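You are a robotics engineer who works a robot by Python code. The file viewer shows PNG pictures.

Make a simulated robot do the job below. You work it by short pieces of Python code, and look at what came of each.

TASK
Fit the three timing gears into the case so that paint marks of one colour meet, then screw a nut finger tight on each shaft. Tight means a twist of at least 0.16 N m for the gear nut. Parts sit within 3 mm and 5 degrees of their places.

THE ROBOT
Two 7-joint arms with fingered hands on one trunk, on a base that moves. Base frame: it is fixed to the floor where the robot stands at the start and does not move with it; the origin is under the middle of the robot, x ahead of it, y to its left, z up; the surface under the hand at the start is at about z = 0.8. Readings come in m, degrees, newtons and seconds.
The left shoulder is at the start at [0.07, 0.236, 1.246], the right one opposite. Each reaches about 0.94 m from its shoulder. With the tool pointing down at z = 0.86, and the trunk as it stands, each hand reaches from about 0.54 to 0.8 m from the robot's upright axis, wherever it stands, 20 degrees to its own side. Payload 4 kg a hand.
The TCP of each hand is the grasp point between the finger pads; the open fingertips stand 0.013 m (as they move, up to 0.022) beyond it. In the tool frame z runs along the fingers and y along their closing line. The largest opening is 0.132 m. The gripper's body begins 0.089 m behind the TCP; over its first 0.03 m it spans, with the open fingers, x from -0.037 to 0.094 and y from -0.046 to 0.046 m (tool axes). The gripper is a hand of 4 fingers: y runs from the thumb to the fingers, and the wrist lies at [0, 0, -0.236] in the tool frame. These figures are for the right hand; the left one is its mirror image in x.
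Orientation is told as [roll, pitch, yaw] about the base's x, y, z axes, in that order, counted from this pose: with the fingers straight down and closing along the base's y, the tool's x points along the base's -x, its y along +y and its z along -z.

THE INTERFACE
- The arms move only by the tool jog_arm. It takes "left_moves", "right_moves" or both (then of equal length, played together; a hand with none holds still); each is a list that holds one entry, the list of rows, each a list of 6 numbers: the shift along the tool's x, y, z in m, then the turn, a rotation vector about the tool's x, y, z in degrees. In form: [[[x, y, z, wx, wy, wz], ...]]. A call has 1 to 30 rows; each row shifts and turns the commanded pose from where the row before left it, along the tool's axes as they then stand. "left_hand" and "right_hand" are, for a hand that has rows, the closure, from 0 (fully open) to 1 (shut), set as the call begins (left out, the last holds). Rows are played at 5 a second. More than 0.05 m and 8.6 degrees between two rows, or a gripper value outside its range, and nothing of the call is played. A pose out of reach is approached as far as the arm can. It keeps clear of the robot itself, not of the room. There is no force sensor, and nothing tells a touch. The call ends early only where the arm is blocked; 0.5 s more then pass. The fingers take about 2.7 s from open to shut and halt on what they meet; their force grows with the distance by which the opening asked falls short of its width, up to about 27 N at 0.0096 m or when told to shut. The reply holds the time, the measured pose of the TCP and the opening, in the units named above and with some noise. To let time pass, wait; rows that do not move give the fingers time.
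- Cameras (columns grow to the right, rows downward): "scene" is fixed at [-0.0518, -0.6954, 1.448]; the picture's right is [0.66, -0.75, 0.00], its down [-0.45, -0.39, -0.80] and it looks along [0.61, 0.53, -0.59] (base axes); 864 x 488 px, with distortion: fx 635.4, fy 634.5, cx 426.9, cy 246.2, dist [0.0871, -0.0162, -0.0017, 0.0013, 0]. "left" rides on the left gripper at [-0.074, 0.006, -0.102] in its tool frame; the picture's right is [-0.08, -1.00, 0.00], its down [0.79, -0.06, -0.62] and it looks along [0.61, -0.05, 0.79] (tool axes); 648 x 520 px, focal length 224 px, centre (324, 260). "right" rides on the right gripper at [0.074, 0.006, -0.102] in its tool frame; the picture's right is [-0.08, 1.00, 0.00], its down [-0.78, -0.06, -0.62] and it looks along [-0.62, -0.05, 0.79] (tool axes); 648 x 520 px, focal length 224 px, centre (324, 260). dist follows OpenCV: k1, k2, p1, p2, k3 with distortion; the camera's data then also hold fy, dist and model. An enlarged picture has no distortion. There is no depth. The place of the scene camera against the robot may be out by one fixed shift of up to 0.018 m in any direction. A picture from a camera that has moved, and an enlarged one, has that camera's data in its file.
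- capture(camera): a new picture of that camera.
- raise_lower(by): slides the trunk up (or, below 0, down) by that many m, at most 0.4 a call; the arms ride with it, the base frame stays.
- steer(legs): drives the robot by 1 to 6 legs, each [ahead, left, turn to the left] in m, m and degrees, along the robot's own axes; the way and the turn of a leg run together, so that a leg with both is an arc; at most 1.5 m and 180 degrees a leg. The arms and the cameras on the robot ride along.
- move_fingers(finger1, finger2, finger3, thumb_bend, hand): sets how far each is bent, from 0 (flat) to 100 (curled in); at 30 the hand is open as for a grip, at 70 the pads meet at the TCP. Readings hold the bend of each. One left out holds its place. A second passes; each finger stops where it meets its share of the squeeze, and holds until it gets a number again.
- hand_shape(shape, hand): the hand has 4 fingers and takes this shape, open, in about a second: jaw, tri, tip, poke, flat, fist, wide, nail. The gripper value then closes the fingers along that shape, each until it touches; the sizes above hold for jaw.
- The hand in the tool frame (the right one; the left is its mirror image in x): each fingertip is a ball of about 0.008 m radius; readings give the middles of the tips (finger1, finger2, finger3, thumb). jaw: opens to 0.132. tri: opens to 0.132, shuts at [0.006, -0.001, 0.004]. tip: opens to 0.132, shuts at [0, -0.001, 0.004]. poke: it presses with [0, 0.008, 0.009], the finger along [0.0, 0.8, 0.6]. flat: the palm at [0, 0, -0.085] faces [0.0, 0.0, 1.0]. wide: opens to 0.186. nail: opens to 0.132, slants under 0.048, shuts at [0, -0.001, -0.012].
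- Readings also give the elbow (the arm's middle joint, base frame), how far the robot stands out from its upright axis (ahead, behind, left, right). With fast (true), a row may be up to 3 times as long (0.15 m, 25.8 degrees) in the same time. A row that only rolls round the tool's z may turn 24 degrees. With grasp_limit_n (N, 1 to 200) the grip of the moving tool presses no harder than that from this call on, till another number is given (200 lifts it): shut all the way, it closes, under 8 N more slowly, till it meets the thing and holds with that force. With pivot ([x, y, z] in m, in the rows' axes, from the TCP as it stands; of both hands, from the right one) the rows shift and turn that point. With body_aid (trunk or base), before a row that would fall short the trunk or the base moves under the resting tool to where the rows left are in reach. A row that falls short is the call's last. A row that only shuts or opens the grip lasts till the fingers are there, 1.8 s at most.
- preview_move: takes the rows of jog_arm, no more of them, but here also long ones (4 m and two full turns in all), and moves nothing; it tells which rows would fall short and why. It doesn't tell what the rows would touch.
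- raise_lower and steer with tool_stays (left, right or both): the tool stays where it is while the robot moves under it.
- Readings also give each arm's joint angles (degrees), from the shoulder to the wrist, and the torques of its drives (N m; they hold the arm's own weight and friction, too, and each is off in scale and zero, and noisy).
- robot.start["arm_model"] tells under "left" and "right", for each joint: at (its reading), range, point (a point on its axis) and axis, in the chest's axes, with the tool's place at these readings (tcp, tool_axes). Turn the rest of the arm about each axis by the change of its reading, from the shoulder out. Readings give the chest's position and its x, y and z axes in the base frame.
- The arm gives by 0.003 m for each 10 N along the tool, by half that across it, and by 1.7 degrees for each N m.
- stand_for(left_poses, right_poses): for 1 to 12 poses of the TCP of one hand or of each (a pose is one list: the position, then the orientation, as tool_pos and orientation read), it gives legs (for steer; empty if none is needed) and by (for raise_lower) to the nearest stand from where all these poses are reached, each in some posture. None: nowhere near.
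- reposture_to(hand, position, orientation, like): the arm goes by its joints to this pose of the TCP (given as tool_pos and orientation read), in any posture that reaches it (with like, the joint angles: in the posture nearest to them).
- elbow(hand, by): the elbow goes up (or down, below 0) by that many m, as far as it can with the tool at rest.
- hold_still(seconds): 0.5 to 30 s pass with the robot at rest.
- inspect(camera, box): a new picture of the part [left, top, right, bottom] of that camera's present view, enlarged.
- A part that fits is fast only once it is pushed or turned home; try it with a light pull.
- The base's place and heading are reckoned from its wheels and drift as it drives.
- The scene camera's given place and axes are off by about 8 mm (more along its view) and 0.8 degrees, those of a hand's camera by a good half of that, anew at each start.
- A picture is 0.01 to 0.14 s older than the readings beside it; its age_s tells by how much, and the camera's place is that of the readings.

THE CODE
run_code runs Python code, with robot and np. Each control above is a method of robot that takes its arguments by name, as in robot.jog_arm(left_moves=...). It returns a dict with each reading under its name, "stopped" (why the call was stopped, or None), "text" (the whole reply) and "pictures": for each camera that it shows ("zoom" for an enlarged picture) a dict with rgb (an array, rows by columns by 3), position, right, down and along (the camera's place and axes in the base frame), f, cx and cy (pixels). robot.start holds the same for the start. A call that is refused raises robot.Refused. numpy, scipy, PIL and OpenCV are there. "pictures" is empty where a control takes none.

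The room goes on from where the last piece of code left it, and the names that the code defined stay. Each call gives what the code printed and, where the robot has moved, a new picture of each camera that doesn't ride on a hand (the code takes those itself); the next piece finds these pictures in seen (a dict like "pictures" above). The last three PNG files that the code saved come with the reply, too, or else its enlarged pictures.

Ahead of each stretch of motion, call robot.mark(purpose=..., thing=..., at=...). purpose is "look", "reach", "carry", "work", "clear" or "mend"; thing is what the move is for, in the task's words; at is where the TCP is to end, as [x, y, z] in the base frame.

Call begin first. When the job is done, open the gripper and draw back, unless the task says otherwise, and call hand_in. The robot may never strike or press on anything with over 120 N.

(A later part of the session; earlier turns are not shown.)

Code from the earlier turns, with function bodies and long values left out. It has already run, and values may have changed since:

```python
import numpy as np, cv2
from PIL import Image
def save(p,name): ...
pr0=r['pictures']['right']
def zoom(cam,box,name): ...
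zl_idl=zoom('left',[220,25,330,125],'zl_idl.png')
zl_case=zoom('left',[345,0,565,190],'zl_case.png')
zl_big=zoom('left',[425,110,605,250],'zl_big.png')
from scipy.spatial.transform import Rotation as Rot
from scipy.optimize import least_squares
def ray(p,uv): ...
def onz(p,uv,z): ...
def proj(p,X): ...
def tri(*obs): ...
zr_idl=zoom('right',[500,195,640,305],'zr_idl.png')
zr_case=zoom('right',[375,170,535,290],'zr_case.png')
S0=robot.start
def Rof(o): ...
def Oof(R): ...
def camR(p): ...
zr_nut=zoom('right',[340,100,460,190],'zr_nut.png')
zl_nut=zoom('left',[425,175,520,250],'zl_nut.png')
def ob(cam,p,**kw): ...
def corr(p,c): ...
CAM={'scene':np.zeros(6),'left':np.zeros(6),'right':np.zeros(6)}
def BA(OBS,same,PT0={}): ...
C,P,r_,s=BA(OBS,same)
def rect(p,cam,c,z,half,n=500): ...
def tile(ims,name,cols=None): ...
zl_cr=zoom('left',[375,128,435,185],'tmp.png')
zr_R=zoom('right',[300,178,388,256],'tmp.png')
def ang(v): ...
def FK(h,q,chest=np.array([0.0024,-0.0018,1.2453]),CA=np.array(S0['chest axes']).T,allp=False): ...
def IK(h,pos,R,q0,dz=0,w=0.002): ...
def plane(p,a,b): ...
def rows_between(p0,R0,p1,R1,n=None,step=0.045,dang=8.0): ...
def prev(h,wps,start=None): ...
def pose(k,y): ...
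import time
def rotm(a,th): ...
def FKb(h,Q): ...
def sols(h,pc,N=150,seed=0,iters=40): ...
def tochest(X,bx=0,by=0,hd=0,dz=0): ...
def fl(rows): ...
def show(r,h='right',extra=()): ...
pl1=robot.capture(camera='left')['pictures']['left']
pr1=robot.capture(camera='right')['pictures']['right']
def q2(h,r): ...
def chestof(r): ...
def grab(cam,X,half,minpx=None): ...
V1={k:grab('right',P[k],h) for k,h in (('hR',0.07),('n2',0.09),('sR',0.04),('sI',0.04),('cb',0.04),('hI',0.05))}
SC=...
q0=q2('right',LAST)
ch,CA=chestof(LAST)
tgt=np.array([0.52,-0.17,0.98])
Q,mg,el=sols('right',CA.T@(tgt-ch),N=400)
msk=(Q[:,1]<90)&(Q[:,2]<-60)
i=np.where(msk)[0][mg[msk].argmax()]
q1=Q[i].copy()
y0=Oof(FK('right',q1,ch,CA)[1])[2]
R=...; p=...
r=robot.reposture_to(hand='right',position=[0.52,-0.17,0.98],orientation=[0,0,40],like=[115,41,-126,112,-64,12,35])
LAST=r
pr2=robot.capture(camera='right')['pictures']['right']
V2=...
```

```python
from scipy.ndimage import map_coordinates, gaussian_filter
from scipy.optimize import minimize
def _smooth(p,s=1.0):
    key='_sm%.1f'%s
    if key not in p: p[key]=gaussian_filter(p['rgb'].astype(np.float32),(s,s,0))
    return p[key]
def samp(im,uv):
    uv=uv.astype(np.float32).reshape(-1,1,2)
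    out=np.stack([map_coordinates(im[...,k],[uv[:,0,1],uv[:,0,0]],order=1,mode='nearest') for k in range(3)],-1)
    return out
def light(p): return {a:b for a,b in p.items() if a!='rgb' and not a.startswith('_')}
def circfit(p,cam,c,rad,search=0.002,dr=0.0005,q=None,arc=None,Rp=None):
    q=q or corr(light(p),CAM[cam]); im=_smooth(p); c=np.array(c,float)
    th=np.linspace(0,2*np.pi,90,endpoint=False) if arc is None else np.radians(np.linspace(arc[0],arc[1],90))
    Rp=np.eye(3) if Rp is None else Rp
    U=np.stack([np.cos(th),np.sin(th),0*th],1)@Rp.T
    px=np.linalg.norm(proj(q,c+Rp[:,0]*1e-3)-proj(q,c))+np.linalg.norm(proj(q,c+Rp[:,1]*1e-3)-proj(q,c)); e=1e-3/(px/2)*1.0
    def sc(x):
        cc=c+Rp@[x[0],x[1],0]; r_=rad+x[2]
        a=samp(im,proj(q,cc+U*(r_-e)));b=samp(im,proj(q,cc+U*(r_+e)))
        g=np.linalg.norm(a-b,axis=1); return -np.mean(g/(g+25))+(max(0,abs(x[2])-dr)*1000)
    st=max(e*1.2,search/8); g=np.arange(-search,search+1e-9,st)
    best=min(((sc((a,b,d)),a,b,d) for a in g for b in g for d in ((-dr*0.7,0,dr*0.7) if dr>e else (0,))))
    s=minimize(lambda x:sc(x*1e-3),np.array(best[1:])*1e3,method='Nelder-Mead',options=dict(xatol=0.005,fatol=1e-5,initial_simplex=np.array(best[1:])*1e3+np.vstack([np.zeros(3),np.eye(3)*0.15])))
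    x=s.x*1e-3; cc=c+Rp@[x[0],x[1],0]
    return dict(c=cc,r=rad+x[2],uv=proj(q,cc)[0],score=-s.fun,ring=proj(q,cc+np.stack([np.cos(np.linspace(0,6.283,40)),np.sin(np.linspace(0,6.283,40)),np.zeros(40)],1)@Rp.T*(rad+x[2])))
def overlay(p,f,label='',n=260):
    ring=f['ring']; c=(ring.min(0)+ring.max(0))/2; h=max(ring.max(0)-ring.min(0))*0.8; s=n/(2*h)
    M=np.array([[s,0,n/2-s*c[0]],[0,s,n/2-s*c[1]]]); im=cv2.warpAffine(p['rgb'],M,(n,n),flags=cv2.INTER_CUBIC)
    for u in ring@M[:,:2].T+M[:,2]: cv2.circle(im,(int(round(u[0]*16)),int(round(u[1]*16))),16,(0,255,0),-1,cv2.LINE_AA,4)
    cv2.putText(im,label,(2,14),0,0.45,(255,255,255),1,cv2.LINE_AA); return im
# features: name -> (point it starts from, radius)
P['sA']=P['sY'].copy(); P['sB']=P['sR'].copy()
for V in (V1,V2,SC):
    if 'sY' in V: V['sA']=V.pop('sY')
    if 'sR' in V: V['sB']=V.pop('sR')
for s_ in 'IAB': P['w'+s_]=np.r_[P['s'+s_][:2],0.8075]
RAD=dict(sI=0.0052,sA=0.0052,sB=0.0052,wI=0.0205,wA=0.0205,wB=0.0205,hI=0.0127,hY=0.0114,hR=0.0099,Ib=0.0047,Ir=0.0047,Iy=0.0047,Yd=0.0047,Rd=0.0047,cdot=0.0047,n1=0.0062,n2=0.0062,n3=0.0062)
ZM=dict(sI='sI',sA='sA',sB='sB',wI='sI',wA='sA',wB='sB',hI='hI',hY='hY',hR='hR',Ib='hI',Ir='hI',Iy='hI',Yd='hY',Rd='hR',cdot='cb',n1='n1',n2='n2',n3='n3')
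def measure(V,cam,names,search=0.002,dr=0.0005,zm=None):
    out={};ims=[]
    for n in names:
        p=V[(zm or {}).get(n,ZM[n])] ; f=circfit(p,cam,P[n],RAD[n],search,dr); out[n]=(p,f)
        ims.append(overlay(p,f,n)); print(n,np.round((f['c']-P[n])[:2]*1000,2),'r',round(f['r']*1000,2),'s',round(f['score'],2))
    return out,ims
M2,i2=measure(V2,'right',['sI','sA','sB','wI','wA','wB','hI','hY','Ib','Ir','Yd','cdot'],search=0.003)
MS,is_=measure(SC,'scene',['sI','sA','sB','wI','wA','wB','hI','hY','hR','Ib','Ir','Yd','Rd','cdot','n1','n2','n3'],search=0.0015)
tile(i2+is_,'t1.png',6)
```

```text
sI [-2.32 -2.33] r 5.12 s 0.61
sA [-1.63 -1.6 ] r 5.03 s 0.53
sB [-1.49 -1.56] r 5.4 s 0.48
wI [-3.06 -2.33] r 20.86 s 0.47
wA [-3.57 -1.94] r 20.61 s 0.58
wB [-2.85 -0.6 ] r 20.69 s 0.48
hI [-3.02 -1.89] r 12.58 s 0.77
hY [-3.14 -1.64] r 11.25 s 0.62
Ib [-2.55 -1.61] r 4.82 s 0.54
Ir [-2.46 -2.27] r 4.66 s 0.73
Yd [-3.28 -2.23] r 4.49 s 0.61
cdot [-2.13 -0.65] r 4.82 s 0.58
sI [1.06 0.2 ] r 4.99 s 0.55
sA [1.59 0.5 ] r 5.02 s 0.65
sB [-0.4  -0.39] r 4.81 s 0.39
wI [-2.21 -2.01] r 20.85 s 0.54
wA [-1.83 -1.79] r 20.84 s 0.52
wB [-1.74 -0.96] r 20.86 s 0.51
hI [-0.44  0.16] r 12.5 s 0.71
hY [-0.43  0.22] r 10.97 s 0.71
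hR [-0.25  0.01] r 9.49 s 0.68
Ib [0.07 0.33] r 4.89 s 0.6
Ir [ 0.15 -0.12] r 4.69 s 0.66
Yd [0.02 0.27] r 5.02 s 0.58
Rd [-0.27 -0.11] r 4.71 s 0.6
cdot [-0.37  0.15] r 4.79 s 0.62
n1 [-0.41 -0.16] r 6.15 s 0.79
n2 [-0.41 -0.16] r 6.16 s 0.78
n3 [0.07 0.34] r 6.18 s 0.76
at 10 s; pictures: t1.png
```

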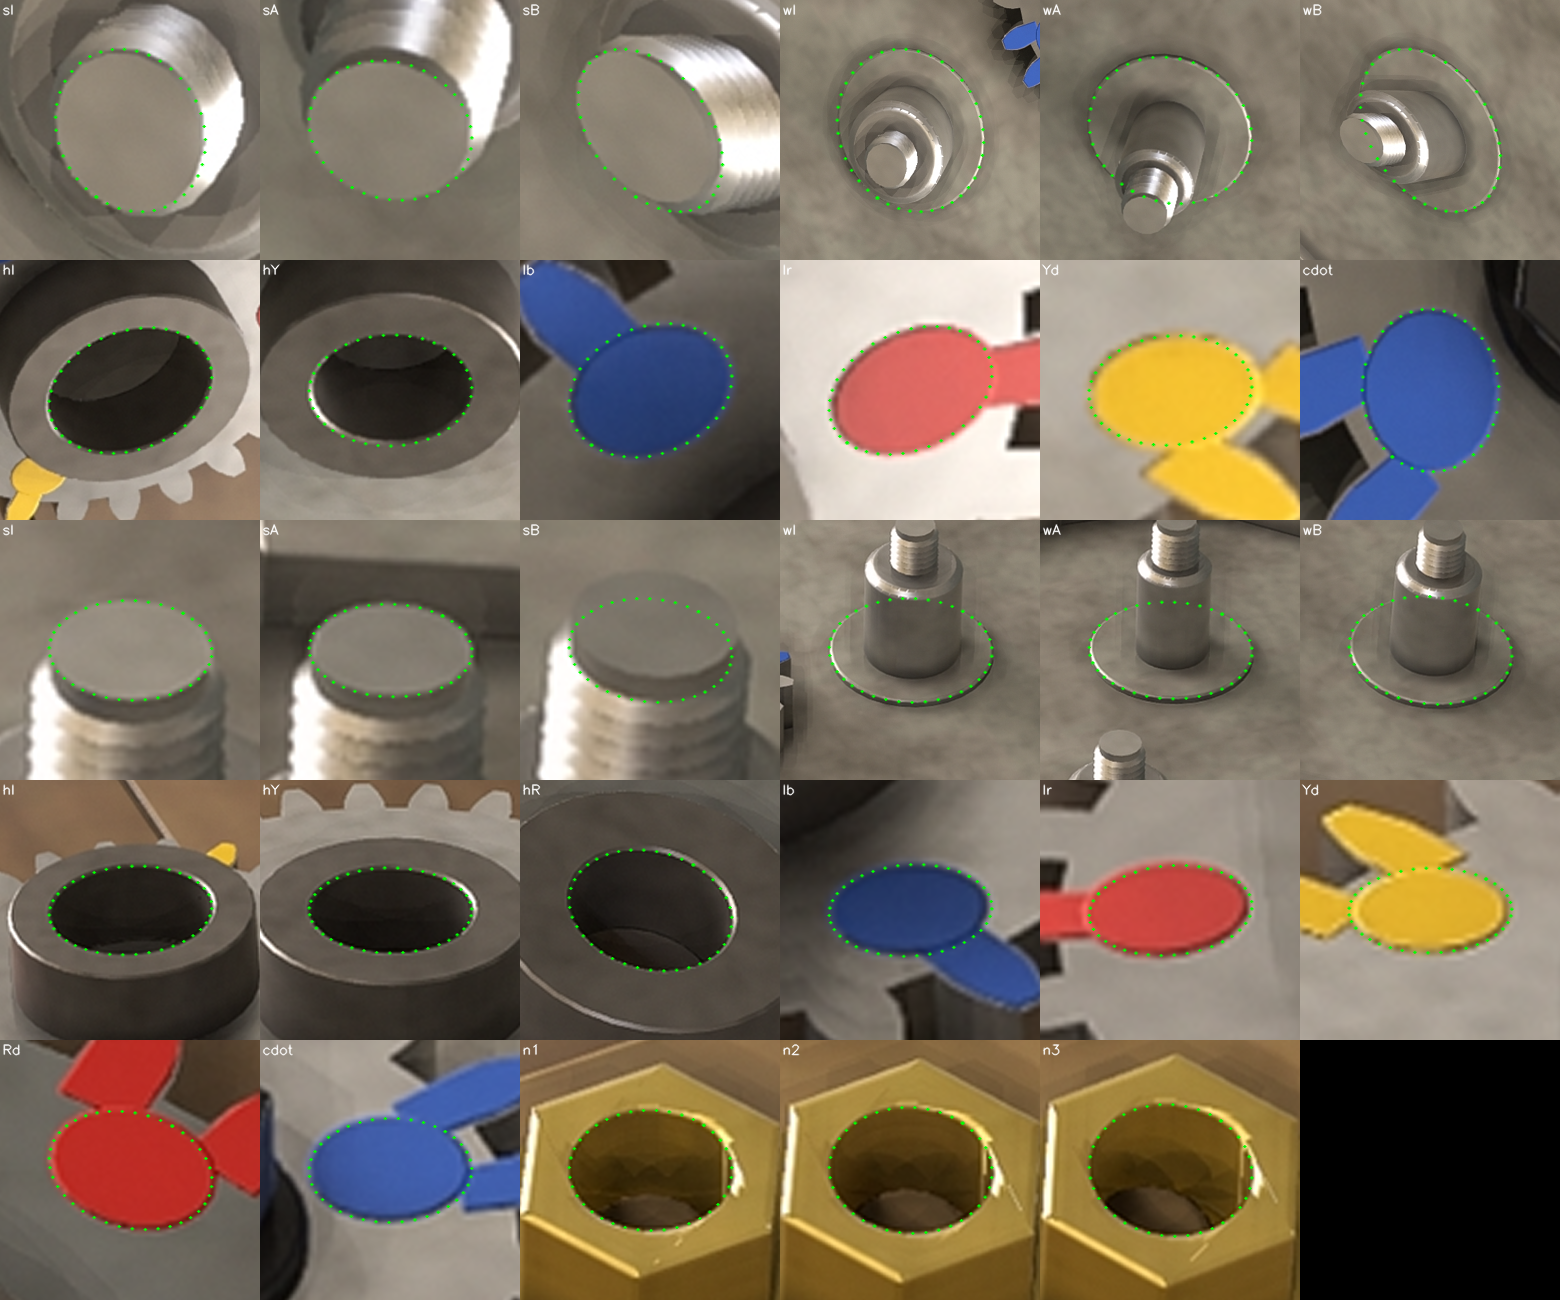

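```python
RAD.update(sI=0.005,sA=0.005,sB=0.005,wI=0.0208,wA=0.0208,wB=0.0208,hI=0.0125,hY=0.011,hR=0.0095,Ib=0.0048,Ir=0.0048,Iy=0.0048,Yd=0.0048,Rd=0.0048,cdot=0.0048,n1=0.00615,n2=0.00615,n3=0.00615)
OB=[]  # (view, cam, pic, name, uv)
def addm(view,cam,M,skip=()):
    for n,(p,f) in M.items():
        if n not in skip: OB.append((view,cam,light(p),n,f['uv']))
def fit1(p,cam,n,off=(0,0),search=0.001,dr=0.0002):
    return (p,circfit(p,cam,P[n]+[off[0]/1e3,off[1]/1e3,0],RAD[n],search,dr))
MS['sB']=fit1(SC['sB'],'scene','sB',(1.3,0.8),0.0005); M2['sB']=fit1(V2['sB'],'right','sB',(-1.6,-1.5),0.0006,0.0001)
addm('sc','scene',MS); addm('v2','right',M2)
ims=[overlay(*MS['sB']),overlay(*M2['sB'])]
ML,i_=measure(dict(sI=zl_case,sA=zl_case,sB=zl_case,hI=zl_idl,cb=zl_cr,hR=zl_big,n1=zl_nut,n2=zl_nut,n3=zl_nut),'left',['sI','sA','sB','wI','wA','wB','hI','Ib','Ir','Iy','cdot','hR','Rd','n1','n2','n3'],search=0.0015,dr=0.0002); ims+=i_
MR0,i_=measure(dict(hI=zr_idl,hR=zr_R,n1=zr_nut,n2=zr_nut,n3=zr_nut,sB=zr_case,hY=zr_idl),'right',['hI','Ib','Ir','hR','Rd','n1','n2','n3','wB','Yd'],search=0.0015,dr=0.0002); ims+=i_
V1['n1']=V1['n3']=V1['n2']
M1,i_=measure(V1,'right',['hR','Rd','n1','n2','n3','wB','wI'],search=0.004,dr=0.0002); ims+=i_
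tile(ims,'t1.png',7)
```

```text
sI [-0.51 -2.26] r 5.18 s 0.52
sA [ 0.26 -1.81] r 5.2 s 0.61
sB [-0.27 -1.6 ] r 5.2 s 0.51
wI [-0.64 -0.32] r 20.6 s 0.43
wA [-0.27 -0.23] r 20.68 s 0.56
wB [-0.25  0.83] r 20.65 s 0.42
hI [-0.25  0.09] r 12.68 s 0.71
Ib [ 0.05 -0.03] r 4.83 s 0.58
Ir [-0.15  0.1 ] r 4.86 s 0.61
Iy [0.04 0.04] r 4.81 s 0.67
cdot [-0.12 -0.07] r 4.86 s 0.59
hR [-0.55  0.06] r 9.37 s 0.66
Rd [-0.29 -0.21] r 4.77 s 0.6
n1 [-0.    0.19] r 6.13 s 0.72
n2 [0.06 0.32] r 6.09 s 0.71
n3 [0.56 1.01] r 6.06 s 0.69
hI [-0.44 -0.25] r 12.46 s 0.72
Ib [-0.09 -0.12] r 4.91 s 0.49
Ir [-0.06 -0.21] r 4.95 s 0.57
hR [-0.43  0.12] r 9.45 s 0.68
Rd [-0.35 -0.19] r 4.78 s 0.58
n1 [ 0.03 -0.15] r 6.17 s 0.77
n2 [ 0.12 -0.1 ] r 6.16 s 0.79
n3 [0.67 0.43] r 6.18 s 0.77
wB [-1.71 -0.71] r 20.75 s 0.46
Yd [-0.44 -0.15] r 4.87 s 0.56
hR [-2.5  -0.14] r 9.43 s 0.71
Rd [-2.51 -0.49] r 4.73 s 0.6
n1 [-1.91 -0.78] r 6.11 s 0.77
n2 [-1.75 -0.63] r 6.11 s 0.8
n3 [-1.16 -0.08] r 6.0 s 0.8
wB [-3.62 -1.33] r 20.6 s 0.57
wI [-4.01 -2.99] r 20.6 s 0.54
at 10 s; pictures: t1.png
```

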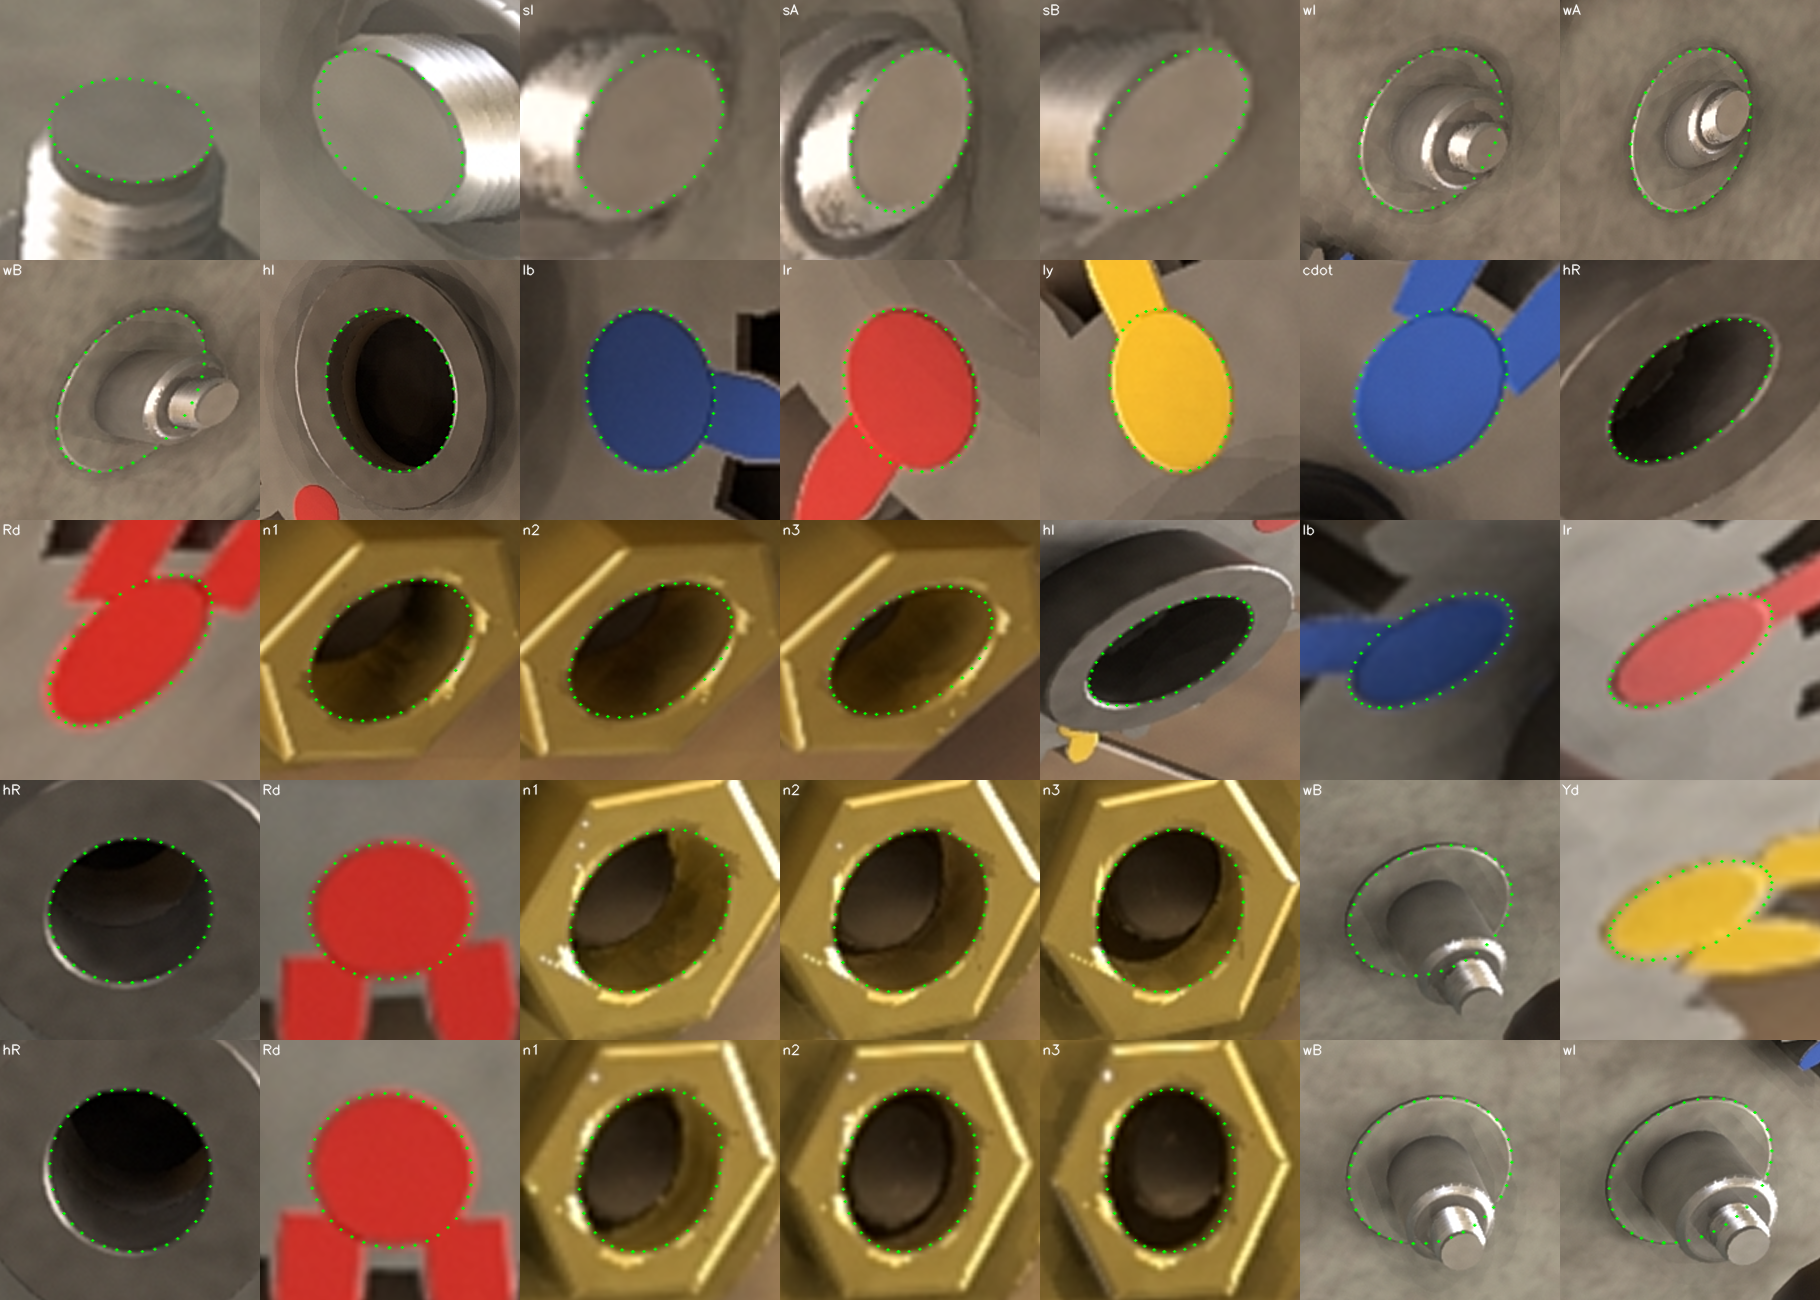

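```python
addm('l0','left',ML); addm('r0','right',MR0); addm('v1','right',M1)
OLD={'l0','r0'}
same=[('sI','sA','sB'),('wI','wA','wB'),('hI','hY','hR'),('Ir','Ib','Iy','Yd','Rd'),('n1','n2','n3')]
coax=[('sI','wI'),('sA','wA'),('sB','wB')]
VIEWC={}; BASEOFF=np.zeros(3)
def viewpose(p,cam,c,vc,bo,old):
    R=camR(p); U,_,Vt=np.linalg.svd(R); R=U@Vt; pos=np.array(p['position'])+R@c[:3]; R=R@Rot.from_rotvec(c[3:]).as_matrix()
    if vc is not None: pos=pos+vc[:3]; R=Rot.from_rotvec(vc[3:]).as_matrix()@R
    if old: Rz=Rot.from_rotvec([0,0,bo[2]]).as_matrix(); pos=Rz@pos+[bo[0],bo[1],0]; R=Rz@R
    return pos,R
def BA2(sp=0.0003,sa=0.06,verbose=True):
    global BASEOFF
    names=sorted({o[3] for o in OB}); views=sorted({o[0] for o in OB if o[1]!='scene'}); cams=['scene','left','right']
    vi={};
    for k,o in enumerate(OB): vi.setdefault(o[0],[]).append(k)
    ni=np.array([names.index(o[3]) for o in OB]); F=np.array([o[2]['f'] for o in OB]); XY=np.array([[(o[4][0]-o[2]['cx'])/o[2]['f'],(o[4][1]-o[2]['cy'])/o[2]['f']] for o in OB])
    x0=np.r_[np.concatenate([CAM[c] for c in cams]),BASEOFF,np.concatenate([VIEWC.get(v,np.zeros(6)) for v in views]),np.ravel([P[n] for n in names])]
    nv=len(views)
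    def un(x): return {c:x[6*i:6*i+6] for i,c in enumerate(cams)},x[18:21],{v:x[21+6*i:27+6*i] for i,v in enumerate(views)},x[21+6*nv:].reshape(-1,3)
    def res(x):
        C,bo,VC,X=un(x); E=np.zeros((len(OB),2))
        for v,ks in vi.items():
            o=OB[ks[0]]; pos,R=viewpose(o[2],o[1],C[o[1]],VC.get(v),bo,v in OLD)
            Y=(X[ni[ks]]-pos)@R; d=Y[:,2:]
            E[ks]=(Y[:,:2]/d-XY[ks])*d/np.hypot(0.00008,0.5*d/F[ks,None])
        r=[E.ravel(),C['scene'][:3]/0.012,C['scene'][3:]/np.radians(0.6),bo/[0.004,0.004,0.005]]
        for c in ('left','right'): r+=[C[c][:3]/0.003,C[c][3:]/np.radians(0.35)]
        for v in views: r+=[VC[v][:3]/sp,VC[v][3:]/np.radians(sa)]
        PP=dict(zip(names,X))
        for g in same:
            g=[a for a in g if a in PP]; r.append([(PP[a][2]-PP[g[0]][2])/0.0001 for a in g[1:]])
        for a,b in coax:
            if a in PP and b in PP: r.append((PP[a]-PP[b])[:2]/0.00005)
        return np.concatenate(r)
    s=least_squares(res,x0,x_scale=0.001,loss='soft_l1',f_scale=2)
    C,bo,VC,X=un(s.x); CAM.update(C); BASEOFF=bo; VIEWC.update(VC); P.update(zip(names,X.copy()))
    sd=np.sqrt(np.diag(np.linalg.inv(s.jac.T@s.jac)))
    E=s.fun[:2*len(OB)].reshape(-1,2)
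    print('rms',np.sqrt(np.mean(E**2)),'base',bo*[1e3,1e3,57.3])
    for i,c in enumerate(cams): print(c,np.round(C[c][:3]*1000,2),np.round(np.degrees(C[c][3:]),2),'sd',np.round(sd[6*i:6*i+3]*1e3,2),np.round(np.degrees(sd[6*i+3:6*i+6]),2))
    if verbose:
        for v in views: print(v,np.round(VC[v][:3]*1e3,2),np.round(np.degrees(VC[v][3:]),3))
        for i,n in enumerate(names): print(n,P[n],np.round(sd[21+6*nv+3*i:24+6*nv+3*i]*1e3,2))
    for o,e in zip(OB,E):
        if np.abs(e).max()>3: print('outlier',o[0],o[3],e)
BA2()
for a,b in (('sI','sA'),('sI','sB'),('hI','Ib'),('hI','Iy'),('hI','Ir'),('hY','Yd'),('hR','Rd')):
    v=P[b]-P[a]; print(a,b,np.linalg.norm(v[:2]),ang(v))
def cur(r=None):
    r=r or LAST; return np.array(r['right_tool_pos']),Rof(r['right_orientation'])
wps=[(0.55,0.008,0.9,81),(0.55,0.008,0.83,81),(0.55,0.008,0.9,81),(0.527,-0.223,0.9,-24),(0.527,-0.223,0.843,-24),(0.527,-0.223,0.9,-24),(0.684,-0.037,0.9,-88),(0.684,-0.037,0.83,-88),(0.684,-0.037,0.9,-88),(0.544,-0.315,0.9,-79),(0.544,-0.315,0.843,-79),(0.544,-0.315,0.9,-79),(0.5,-0.4,0.9,45),(0.474,-0.464,0.9,165),(0.474,-0.464,0.83,165),(0.474,-0.464,0.9,165),(0.606,-0.174,0.9,15),(0.606,-0.174,0.843,15)]
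print(prev('right',wps,cur())['text'])
```

```text
rms 0.5189488342108246 base [-1.5488 -0.1285  0.0181]
scene [ 3.75 18.07 -0.94] [-0.6   0.85 -0.54] sd [2.49 2.31 2.5 ] [0.07 0.15 0.12]
left [-0.83  4.3   0.75] [-0.07  0.17  0.25] sd [1.84 2.23 2.12] [0.14 0.14 0.16]
right [-0.37  0.29  1.37] [-0.21  0.13  0.06] sd [1.72 1.83 2.18] [0.1  0.12 0.15]
l0 [-0.03  0.01  0.02] [-0.008  0.001 -0.003]
r0 [ 0.02 -0.01 -0.15] [-0.031  0.028 -0.004]
v1 [-0.01  0.05  0.18] [ 0.026 -0.016 -0.019]
v2 [ 0.02 -0.04 -0.04] [ 0.017 -0.004  0.025]
Ib [ 0.5462 -0.0217  0.8108] [1.99 1.82 2.67]
Ir [0.5288 0.0267 0.8108] [1.97 1.82 2.67]
Iy [0.5762 0.0203 0.8108] [2.1  1.93 2.68]
Rd [ 0.518  -0.4641  0.8108] [2.22 2.09 2.68]
Yd [0.6835 0.0066 0.8108] [2.44 2.2  2.68]
cdot [ 0.4818 -0.2047  0.8228] [1.82 1.67 2.65]
hI [0.5502 0.0074 0.8242] [2.01 1.85 2.65]
hR [ 0.4739 -0.4649  0.8242] [2.11 2.01 2.65]
hY [ 0.6849 -0.037   0.8242] [2.44 2.17 2.65]
n1 [ 0.3821 -0.3301  0.818 ] [1.71 1.63 2.68]
n2 [ 0.3621 -0.376   0.818 ] [1.74 1.67 2.68]
n3 [ 0.343  -0.4226  0.818 ] [1.78 1.73 2.69]
sA [ 0.6057 -0.1751  0.8485] [2.16 1.94 2.6 ]
sB [ 0.5444 -0.3154  0.8484] [2.08 1.92 2.6 ]
sI [ 0.5267 -0.2241  0.8484] [1.95 1.78 2.6 ]
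wA [ 0.6057 -0.175   0.8079] [2.16 1.94 2.67]
wB [ 0.5444 -0.3154  0.808 ] [2.08 1.92 2.67]
wI [ 0.5267 -0.2241  0.8079] [1.95 1.78 2.67]
sI sA 0.0929667213535777 31.851794842555275
sI sB 0.092936433843961 -79.03836102981893
hI Ib 0.029446884708374595 -97.74853066035449
hI Iy 0.029048969572313246 26.324952783942372
hI Ir 0.028707070095913452 138.00503379494037
hY Yd 0.043572860111067126 91.90039393045308
hR Rd 0.04407030416527763 1.0813977389130038
every row is in reach
right fingertips at the last pose, as now bent (base frame): [[0.566, -0.108, 0.839], [0.588, -0.102, 0.839], [0.61, -0.096, 0.839], [0.627, -0.246, 0.84]]
at 10 s; pictures: scene
```

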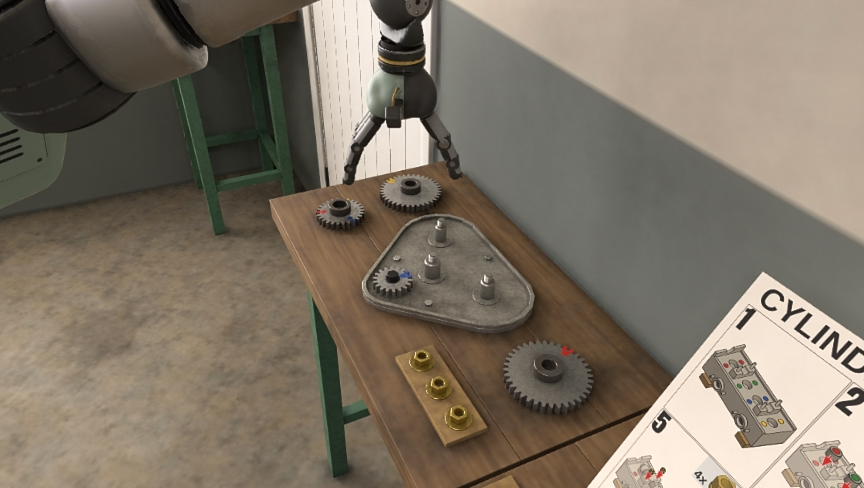

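```python
CMD=np.array([0.52,-0.17,0.98,40.0])
def mkrows(pts,c0):
    rows=[];c=np.array(c0,float)
    for w in pts:
        w=np.array(w,float);R=Rof([0,0,c[3]])
        rows.append(list(R.T@(w[:3]-c[:3]))+[0,0,-(w[3]-c[3])]);c=w
    return rows
def path(c0,wps,step=0.04,dang=8.3,ease=True):
    """Bezier curve through control points wps (last is the end), evenly timed, eased at both ends"""
    Cp=np.array([c0]+[list(w) for w in wps],float);t=np.linspace(0,1,400)[:,None]
    from math import comb
    n=len(Cp)-1;B=sum(comb(n,i)*t**i*(1-t)**(n-i)*Cp[i] for i in range(n+1))
    d=np.diff(B,axis=0);s=np.r_[0,np.cumsum(np.maximum(np.linalg.norm(d[:,:3],axis=1)/step,np.abs(d[:,3])/dang))]
    N=max(1,int(np.ceil(s[-1]-1e-6)))
    wts=np.ones(N)
    if ease and N>=3: wts=np.r_[0.5,np.ones(N-1),0.5]
    u=np.cumsum(wts)/wts.sum()*s[-1]
    return [np.array([np.interp(a,s,B[:,k]) for k in range(4)]) for a in u]
def play(pts,hand=None,**kw):
    global CMD,LAST
    a=dict(right_moves=fl(mkrows(pts,CMD)),**kw)
    if hand is not None: a['right_hand']=float(hand)
    r=robot.jog_arm(**a); LAST=r; CMD=np.array(pts[-1],float)
    if r['stopped']: print('STOPPED',r['stopped'])
    return r
def go(wps,hand=None,step=0.04,dang=8.3,**kw): return play(path(CMD,wps,step,dang),hand,**kw)
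def st(r=None):
    r=r or LAST
    print('t',r['time'],'cmd',CMD,'meas',r['right_tool_pos'],r['right_orientation'],'w',r['right_gripper_width'],'\n  tips',r['right_fingertips'],'bend',r['right_bend'],'\n  q',r['right_joint angles'],'tau',r['right_joint torques'])
robot.mark(purpose='reach',thing='idler timing gear',at=[0.550,0.007,0.832])
r=go([(0.54,-0.03,0.96,70),(0.5502,0.0074,0.872,81)],hand=0.56); st()
pr3=robot.capture(camera='right')['pictures']['right']; save(pr3,'r3.png'); print(light(pr3))
```

```text
t 11.4 cmd [ 0.5502  0.0074  0.872  81.    ] meas [0.5483, 0.0065, 0.8706] [0.5, 0.1, 80.9] w 0.0585 
  tips [[0.0227, 0.0342, 0.0048], [0.0001, 0.0341, 0.0053], [-0.0231, 0.0343, 0.0046], [0.0006, -0.0407, 0.0032]] bend [54.0, 54.0, 54.0, 50.0] 
  q [100.2, 11.6, -124.9, 87.7, -57.5, 11.4, 3.2] tau [17.05, 0.75, 10.65, -1.3, 0.0, 0.04, 0.0]
{'position': array([ 0.5335, -0.0646,  0.974 ]), 'right': array([-0.9723,  0.2335,  0.0054]), 'down': array([0.1874, 0.7663, 0.6146]), 'along': array([ 0.1393,  0.5986, -0.7889]), 'f': 223.8, 'cx': 324.0, 'cy': 260.0, 'age_s': 0.031}
at 11 s; pictures: scene, r3.png
```

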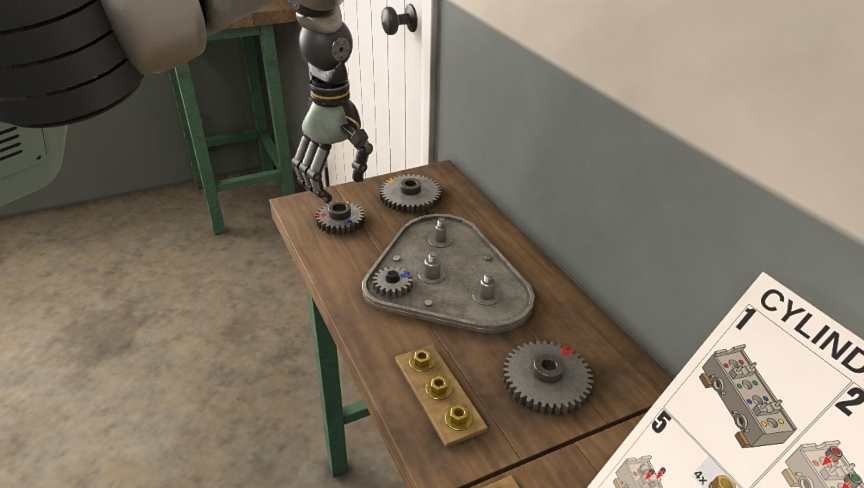

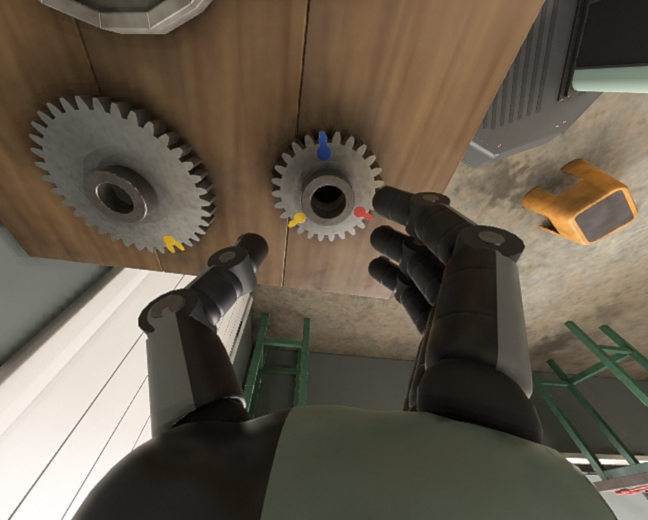

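```python
V3={k:grab('right',P[k]-[0,0,0.012],h) for k,h in (('hI',0.05),('hY',0.065))}
S3={'hI':grab('scene',P['hI']+[0,0,0.012],0.06)}
M3,i3=measure(V3,'right',['hI','Ib','Ir','Iy','hY','Yd'],search=0.003,dr=0.0003)
_,i4=measure(S3,'scene',['hI','Ib','Ir'],search=0.003,dr=0.0003)
tile(i3+i4,'t1.png',5); save(S3['hI'],'t2.png'); save(V3['hI'],'t3.png')
print(light(V3['hI']))
```

```text
hI [-0.66 -1.83] r 12.21 s 0.09
Ib [3.27 3.63] r 4.81 s 0.33
Ir [ 2.55 -0.46] r 4.54 s 0.05
Iy [ 2.51 -1.15] r 4.5 s 0.23
hY [3.36 0.6 ] r 11.09 s 0.59
Yd [3.64 1.5 ] r 4.8 s 0.59
hI [0.92 0.1 ] r 12.51 s 0.18
Ib [2.53 2.93] r 4.7 s 0.46
Ir [ 1.87 -2.83] r 4.5 s 0.05
{'position': array([ 0.5331, -0.0657,  0.9757]), 'right': array([-0.9721,  0.2346,  0.002 ]), 'down': array([0.1855, 0.7633, 0.6189]), 'along': array([ 0.1436,  0.602 , -0.7854]), 'f': 930.8, 'cx': 324.0, 'cy': 536.6, 'age_s': 0.041}
at 12 s; pictures: t1.png, t2.png, t3.png
```

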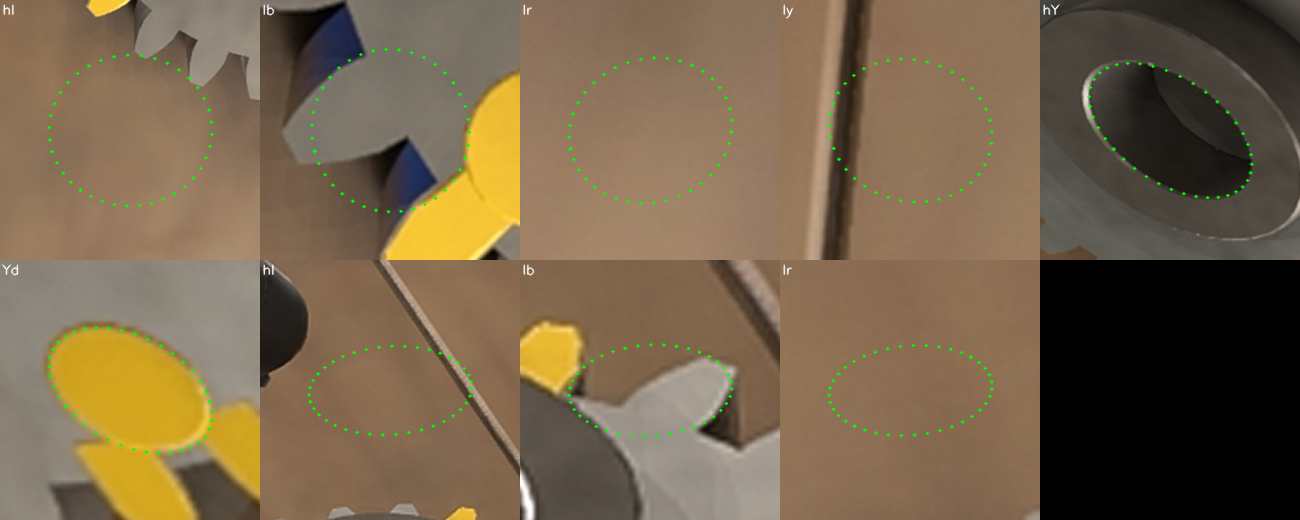

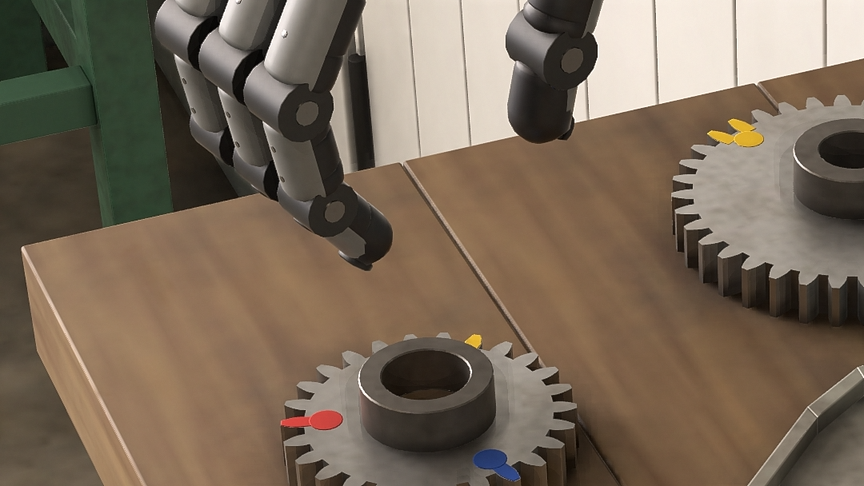

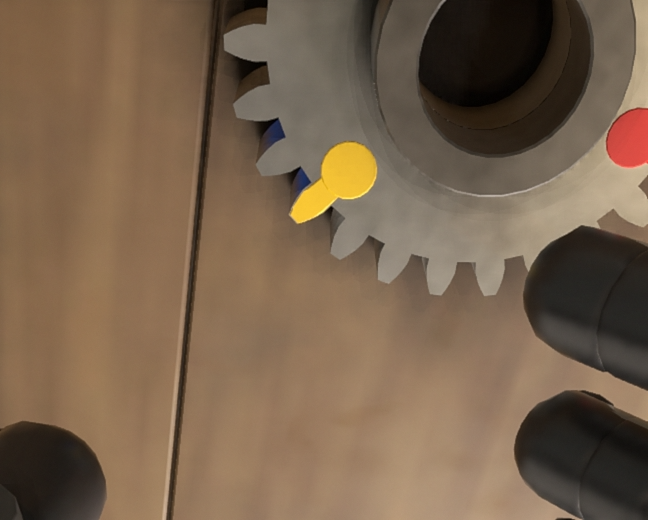

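```python
a=robot.capture(camera='scene')['pictures']['scene']; save(a,'t1.png')
pr3=robot.capture(camera='right')['pictures']['right']; save(pr3,'t2.png'); print(light(pr3))
time.sleep(1.0)
b=robot.capture(camera='right')['pictures']['right']; print(light(b))
print(np.abs(b['rgb'].astype(int)-pr3['rgb']).mean())
save(b,'t3.png')
```

```text
{'position': array([ 0.5331, -0.0657,  0.9757]), 'right': array([-0.9721,  0.2346,  0.002 ]), 'down': array([0.1855, 0.7633, 0.6189]), 'along': array([ 0.1436,  0.602 , -0.7854]), 'f': 223.8, 'cx': 324.0, 'cy': 260.0, 'age_s': 0.041}
{'position': array([ 0.5331, -0.0657,  0.9757]), 'right': array([-0.9721,  0.2346,  0.002 ]), 'down': array([0.1855, 0.7633, 0.6189]), 'along': array([ 0.1436,  0.602 , -0.7854]), 'f': 223.8, 'cx': 324.0, 'cy': 260.0, 'age_s': 0.041}
2.1964179724596393
at 12 s; pictures: t1.png, t2.png, t3.png
```

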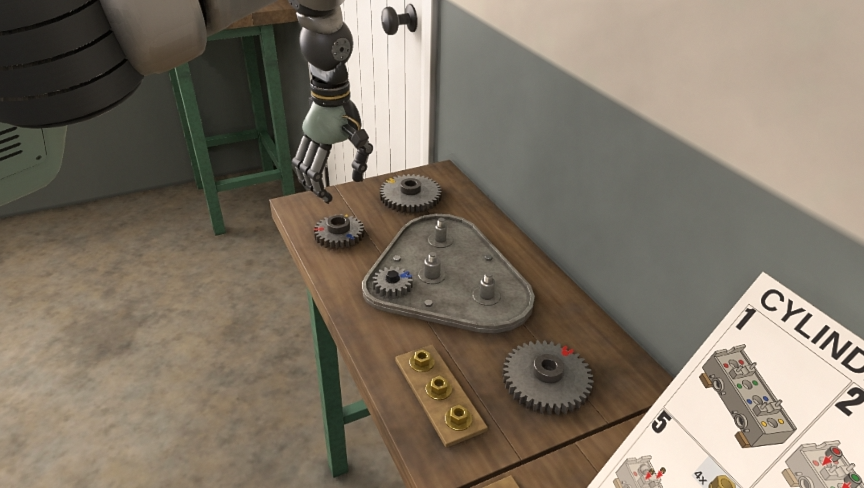

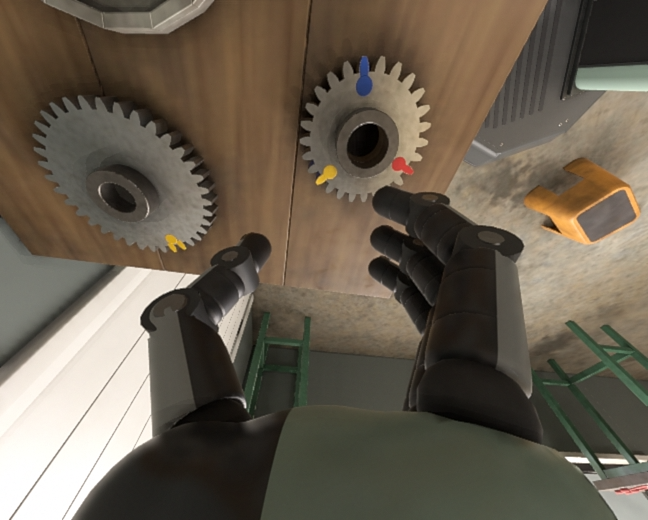

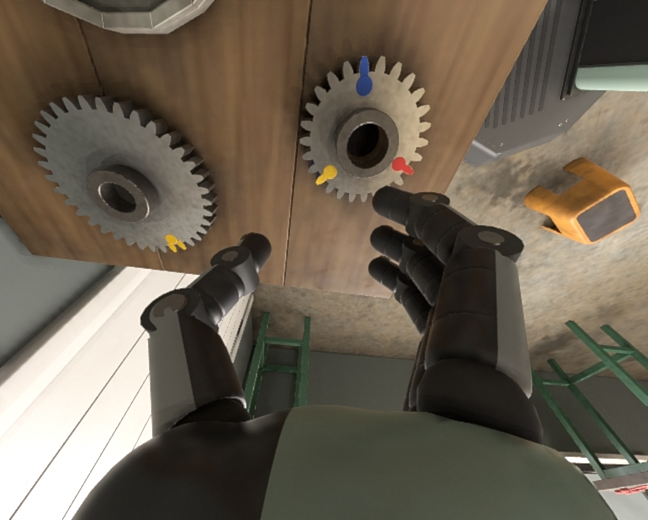

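```python
q=corr(light(pr3),CAM['right'])
for n,o,uv in (('hI2','hI',(368,146)),('Ib2','Ib',(364,85)),('Ir2','Ir',(399,164)),('Iy2','Iy',(329,173))):
    P[n]=onz(q,uv,P[o][2]); RAD[n]=RAD[o]; ZM[n]='hI2'; print(n,P[n])
V3['hI2']=grab('right',P['hI2']-[0,0,0.012],0.048); S3['hI2']=grab('scene',P['hI2']-[0,0,0.012],0.05)
M3,i3=measure(V3,'right',['hI2','Ib2','Ir2','Iy2','hY','Yd'],search=0.004,dr=0.0003)
MS3,i4=measure(S3,'scene',['hI2','Ib2','Ir2'],search=0.004,dr=0.0003)
tile(i3+i4,'t1.png',5)
addm('v3','right',M3); addm('sc','scene',MS3)
same[2]+=('hI2',); same[3]+=('Ib2','Ir2','Iy2')
BA2()
```

```text
hI2 [ 0.514  -0.0286  0.8242]
Ib2 [ 0.5108 -0.058   0.8108]
Ir2 [ 0.4925 -0.0088  0.8108]
Iy2 [ 0.5414 -0.0143  0.8108]
hI2 [0.53 0.56] r 12.76 s 0.68
Ib2 [0.02 0.36] r 4.82 s 0.64
Ir2 [ 0.2  -0.02] r 4.84 s 0.65
Iy2 [-0.91 -0.52] r 4.71 s 0.65
hY [3.36 0.6 ] r 11.08 s 0.59
Yd [3.64 1.5 ] r 4.8 s 0.59
hI2 [-1.05 -0.24] r 12.44 s 0.69
Ib2 [-1.4   0.02] r 4.88 s 0.58
Ir2 [-1.27 -0.96] r 4.91 s 0.66
rms 0.5086439107133117 base [-1.8413  0.6937  0.0134]
scene [ 2.54 16.72  2.94] [-0.57  0.8  -0.59] sd [2.24 2.2  2.15] [0.06 0.15 0.12]
left [-1.92  4.62  0.84] [-0.08  0.21  0.2 ] sd [1.43 1.83 1.96] [0.14 0.14 0.16]
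right [1.93 1.   1.78] [-0.23  0.21  0.03] sd [1.03 1.63 1.96] [0.09 0.12 0.15]
l0 [-0.04  0.02  0.02] [-0.008  0.002 -0.001]
r0 [ 0.03 -0.01 -0.17] [-0.054  0.018 -0.009]
v1 [-0.08  0.17  0.15] [ 0.057  0.007 -0.015]
v2 [ 0.26 -0.19  0.36] [ 0.002 -0.072  0.017]
v3 [-0.15  0.01 -0.34] [-0.017  0.046  0.011]
Ib [ 0.5454 -0.0201  0.8125] [1.02 1.19 2.46]
Ib2 [ 0.5087 -0.0564  0.8126] [0.95 1.07 2.46]
Ir [0.5281 0.0281 0.8125] [1.02 1.17 2.46]
Ir2 [ 0.4907 -0.0082  0.8125] [0.93 1.04 2.46]
Iy [0.5752 0.0218 0.8125] [1.11 1.3  2.46]
Iy2 [ 0.5379 -0.0141  0.8125] [1.03 1.16 2.46]
Rd [ 0.5178 -0.4608  0.8125] [1.52 1.4  2.47]
Yd [0.6823 0.0085 0.8125] [1.4  1.58 2.46]
cdot [ 0.4815 -0.2024  0.8245] [0.96 1.07 2.46]
hI [0.5493 0.009  0.826 ] [1.04 1.21 2.45]
hI2 [ 0.5123 -0.0272  0.826 ] [0.96 1.08 2.45]
hR [ 0.4739 -0.4617  0.826 ] [1.45 1.32 2.46]
hY [ 0.6836 -0.0351  0.826 ] [1.38 1.55 2.45]
n1 [ 0.3823 -0.3275  0.8197] [1.03 1.   2.47]
n2 [ 0.3624 -0.3732  0.8197] [1.12 1.04 2.47]
n3 [ 0.3434 -0.4197  0.8197] [1.22 1.09 2.48]
sA [ 0.6048 -0.1727  0.85  ] [1.16 1.36 2.43]
sB [ 0.5439 -0.3125  0.85  ] [1.23 1.3  2.43]
sI [ 0.5262 -0.2217  0.85  ] [1.06 1.19 2.43]
wA [ 0.6048 -0.1727  0.8097] [1.16 1.36 2.46]
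wB [ 0.5439 -0.3125  0.8097] [1.24 1.3  2.47]
wI [ 0.5262 -0.2217  0.8097] [1.06 1.19 2.46]
at 12 s; pictures: t1.png
```

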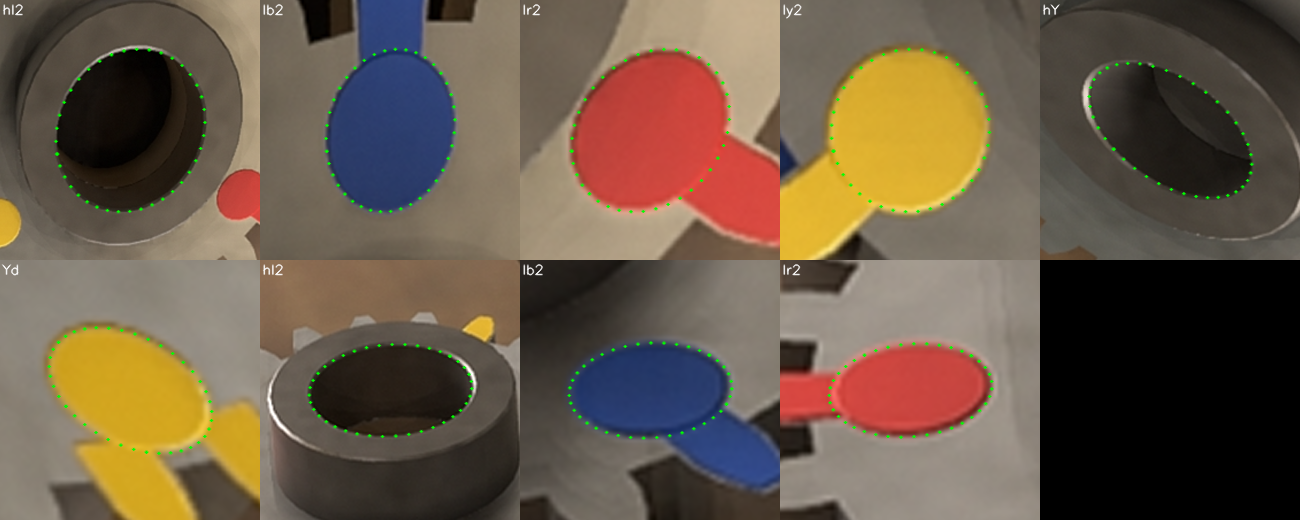

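```python
al=np.array([-0.6148,-0.0495,0.7871]); al/=np.linalg.norm(al); ri=np.cross(al,[0,0,1.]); ri/=np.linalg.norm(ri); 
if ri[1]<0: ri=-ri
dn=np.cross(al,ri); RM=np.stack([ri,dn,al],1); PM=np.array([0.074,0.006,-0.102]); print(RM)
def toolpose(p):
    R=camR(p);U,_,Vt=np.linalg.svd(R);R=U@Vt@RM.T; return np.array(p['position'])-R@PM,R
for p in (pr0,pr1,pr2,pr3): t,R=toolpose(p); print(t,Oof(R))
def intool(p,c=None):
    q=light(p); q['position']=PM; q['right'],q['down'],q['along']=RM.T; return corr(q,CAM['right'] if c is None else c)
def sphring(q,c,r=0.008):
    d=c-q['position'];L=np.linalg.norm(d);d/=L;u=np.cross(d,[0,0,1.]);u/=np.linalg.norm(u);v=np.cross(d,u)
    t=np.linspace(0,6.283,48);rr=r*np.sqrt(1-(r/L)**2)
    return proj(q,c-d*r*r/L+rr*(np.cos(t)[:,None]*u+np.sin(t)[:,None]*v))
def dots(im,uv,col=(0,255,0),r=1.2):
    for u in uv: cv2.circle(im,(int(round(u[0]*16)),int(round(u[1]*16))),int(r*16),col,-1,cv2.LINE_AA,4)
    return im
zf=robot.inspect(camera='right',box=[345,175,465,300])['pictures']['zoom']; zt=robot.inspect(camera='right',box=[195,205,305,295])['pictures']['zoom']
tips=np.array([[0.023,0.0342,0.005],[0,0.0342,0.005],[-0.023,0.0342,0.005],[0,-0.0382,0.004]])
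ims=[]
for z in (zf,zt):
    im=(255*(z['rgb']/255.)**0.6).astype(np.uint8)
    for c in tips: dots(im,sphring(intool(z),c)); dots(im,sphring(intool(z,np.zeros(6)),c),(255,0,0),0.8)
    ims.append(im)
tile(ims,'t1.png')
t,R=toolpose(pr3); zs=grab('scene',t,0.06); im=(255*(zs['rgb']/255.)**0.6).astype(np.uint8)
for c in tips: dots(im,sphring(corr(light(zs),CAM['scene']),t+R@c))
Image.fromarray(cv2.resize(im,None,fx=1.5,fy=1.5)).save('t2.png')
```

```text
[[-0.0803 -0.7846 -0.6148]
 [ 0.9968 -0.0632 -0.0495]
 [ 0.     -0.6168  0.7871]]
[ 0.35   -0.4904  1.0793] [0.0491 0.1104 0.1908]
[ 0.4133 -0.4378  1.1178] [0.115  0.2601 8.1178]
[ 0.519  -0.1698  0.9803] [ 0.2226  0.2801 40.2663]
[0.5504 0.0068 0.8739] [ 0.1037 -0.1618 81.0357]
at 12 s; pictures: t1.png, t2.png
```

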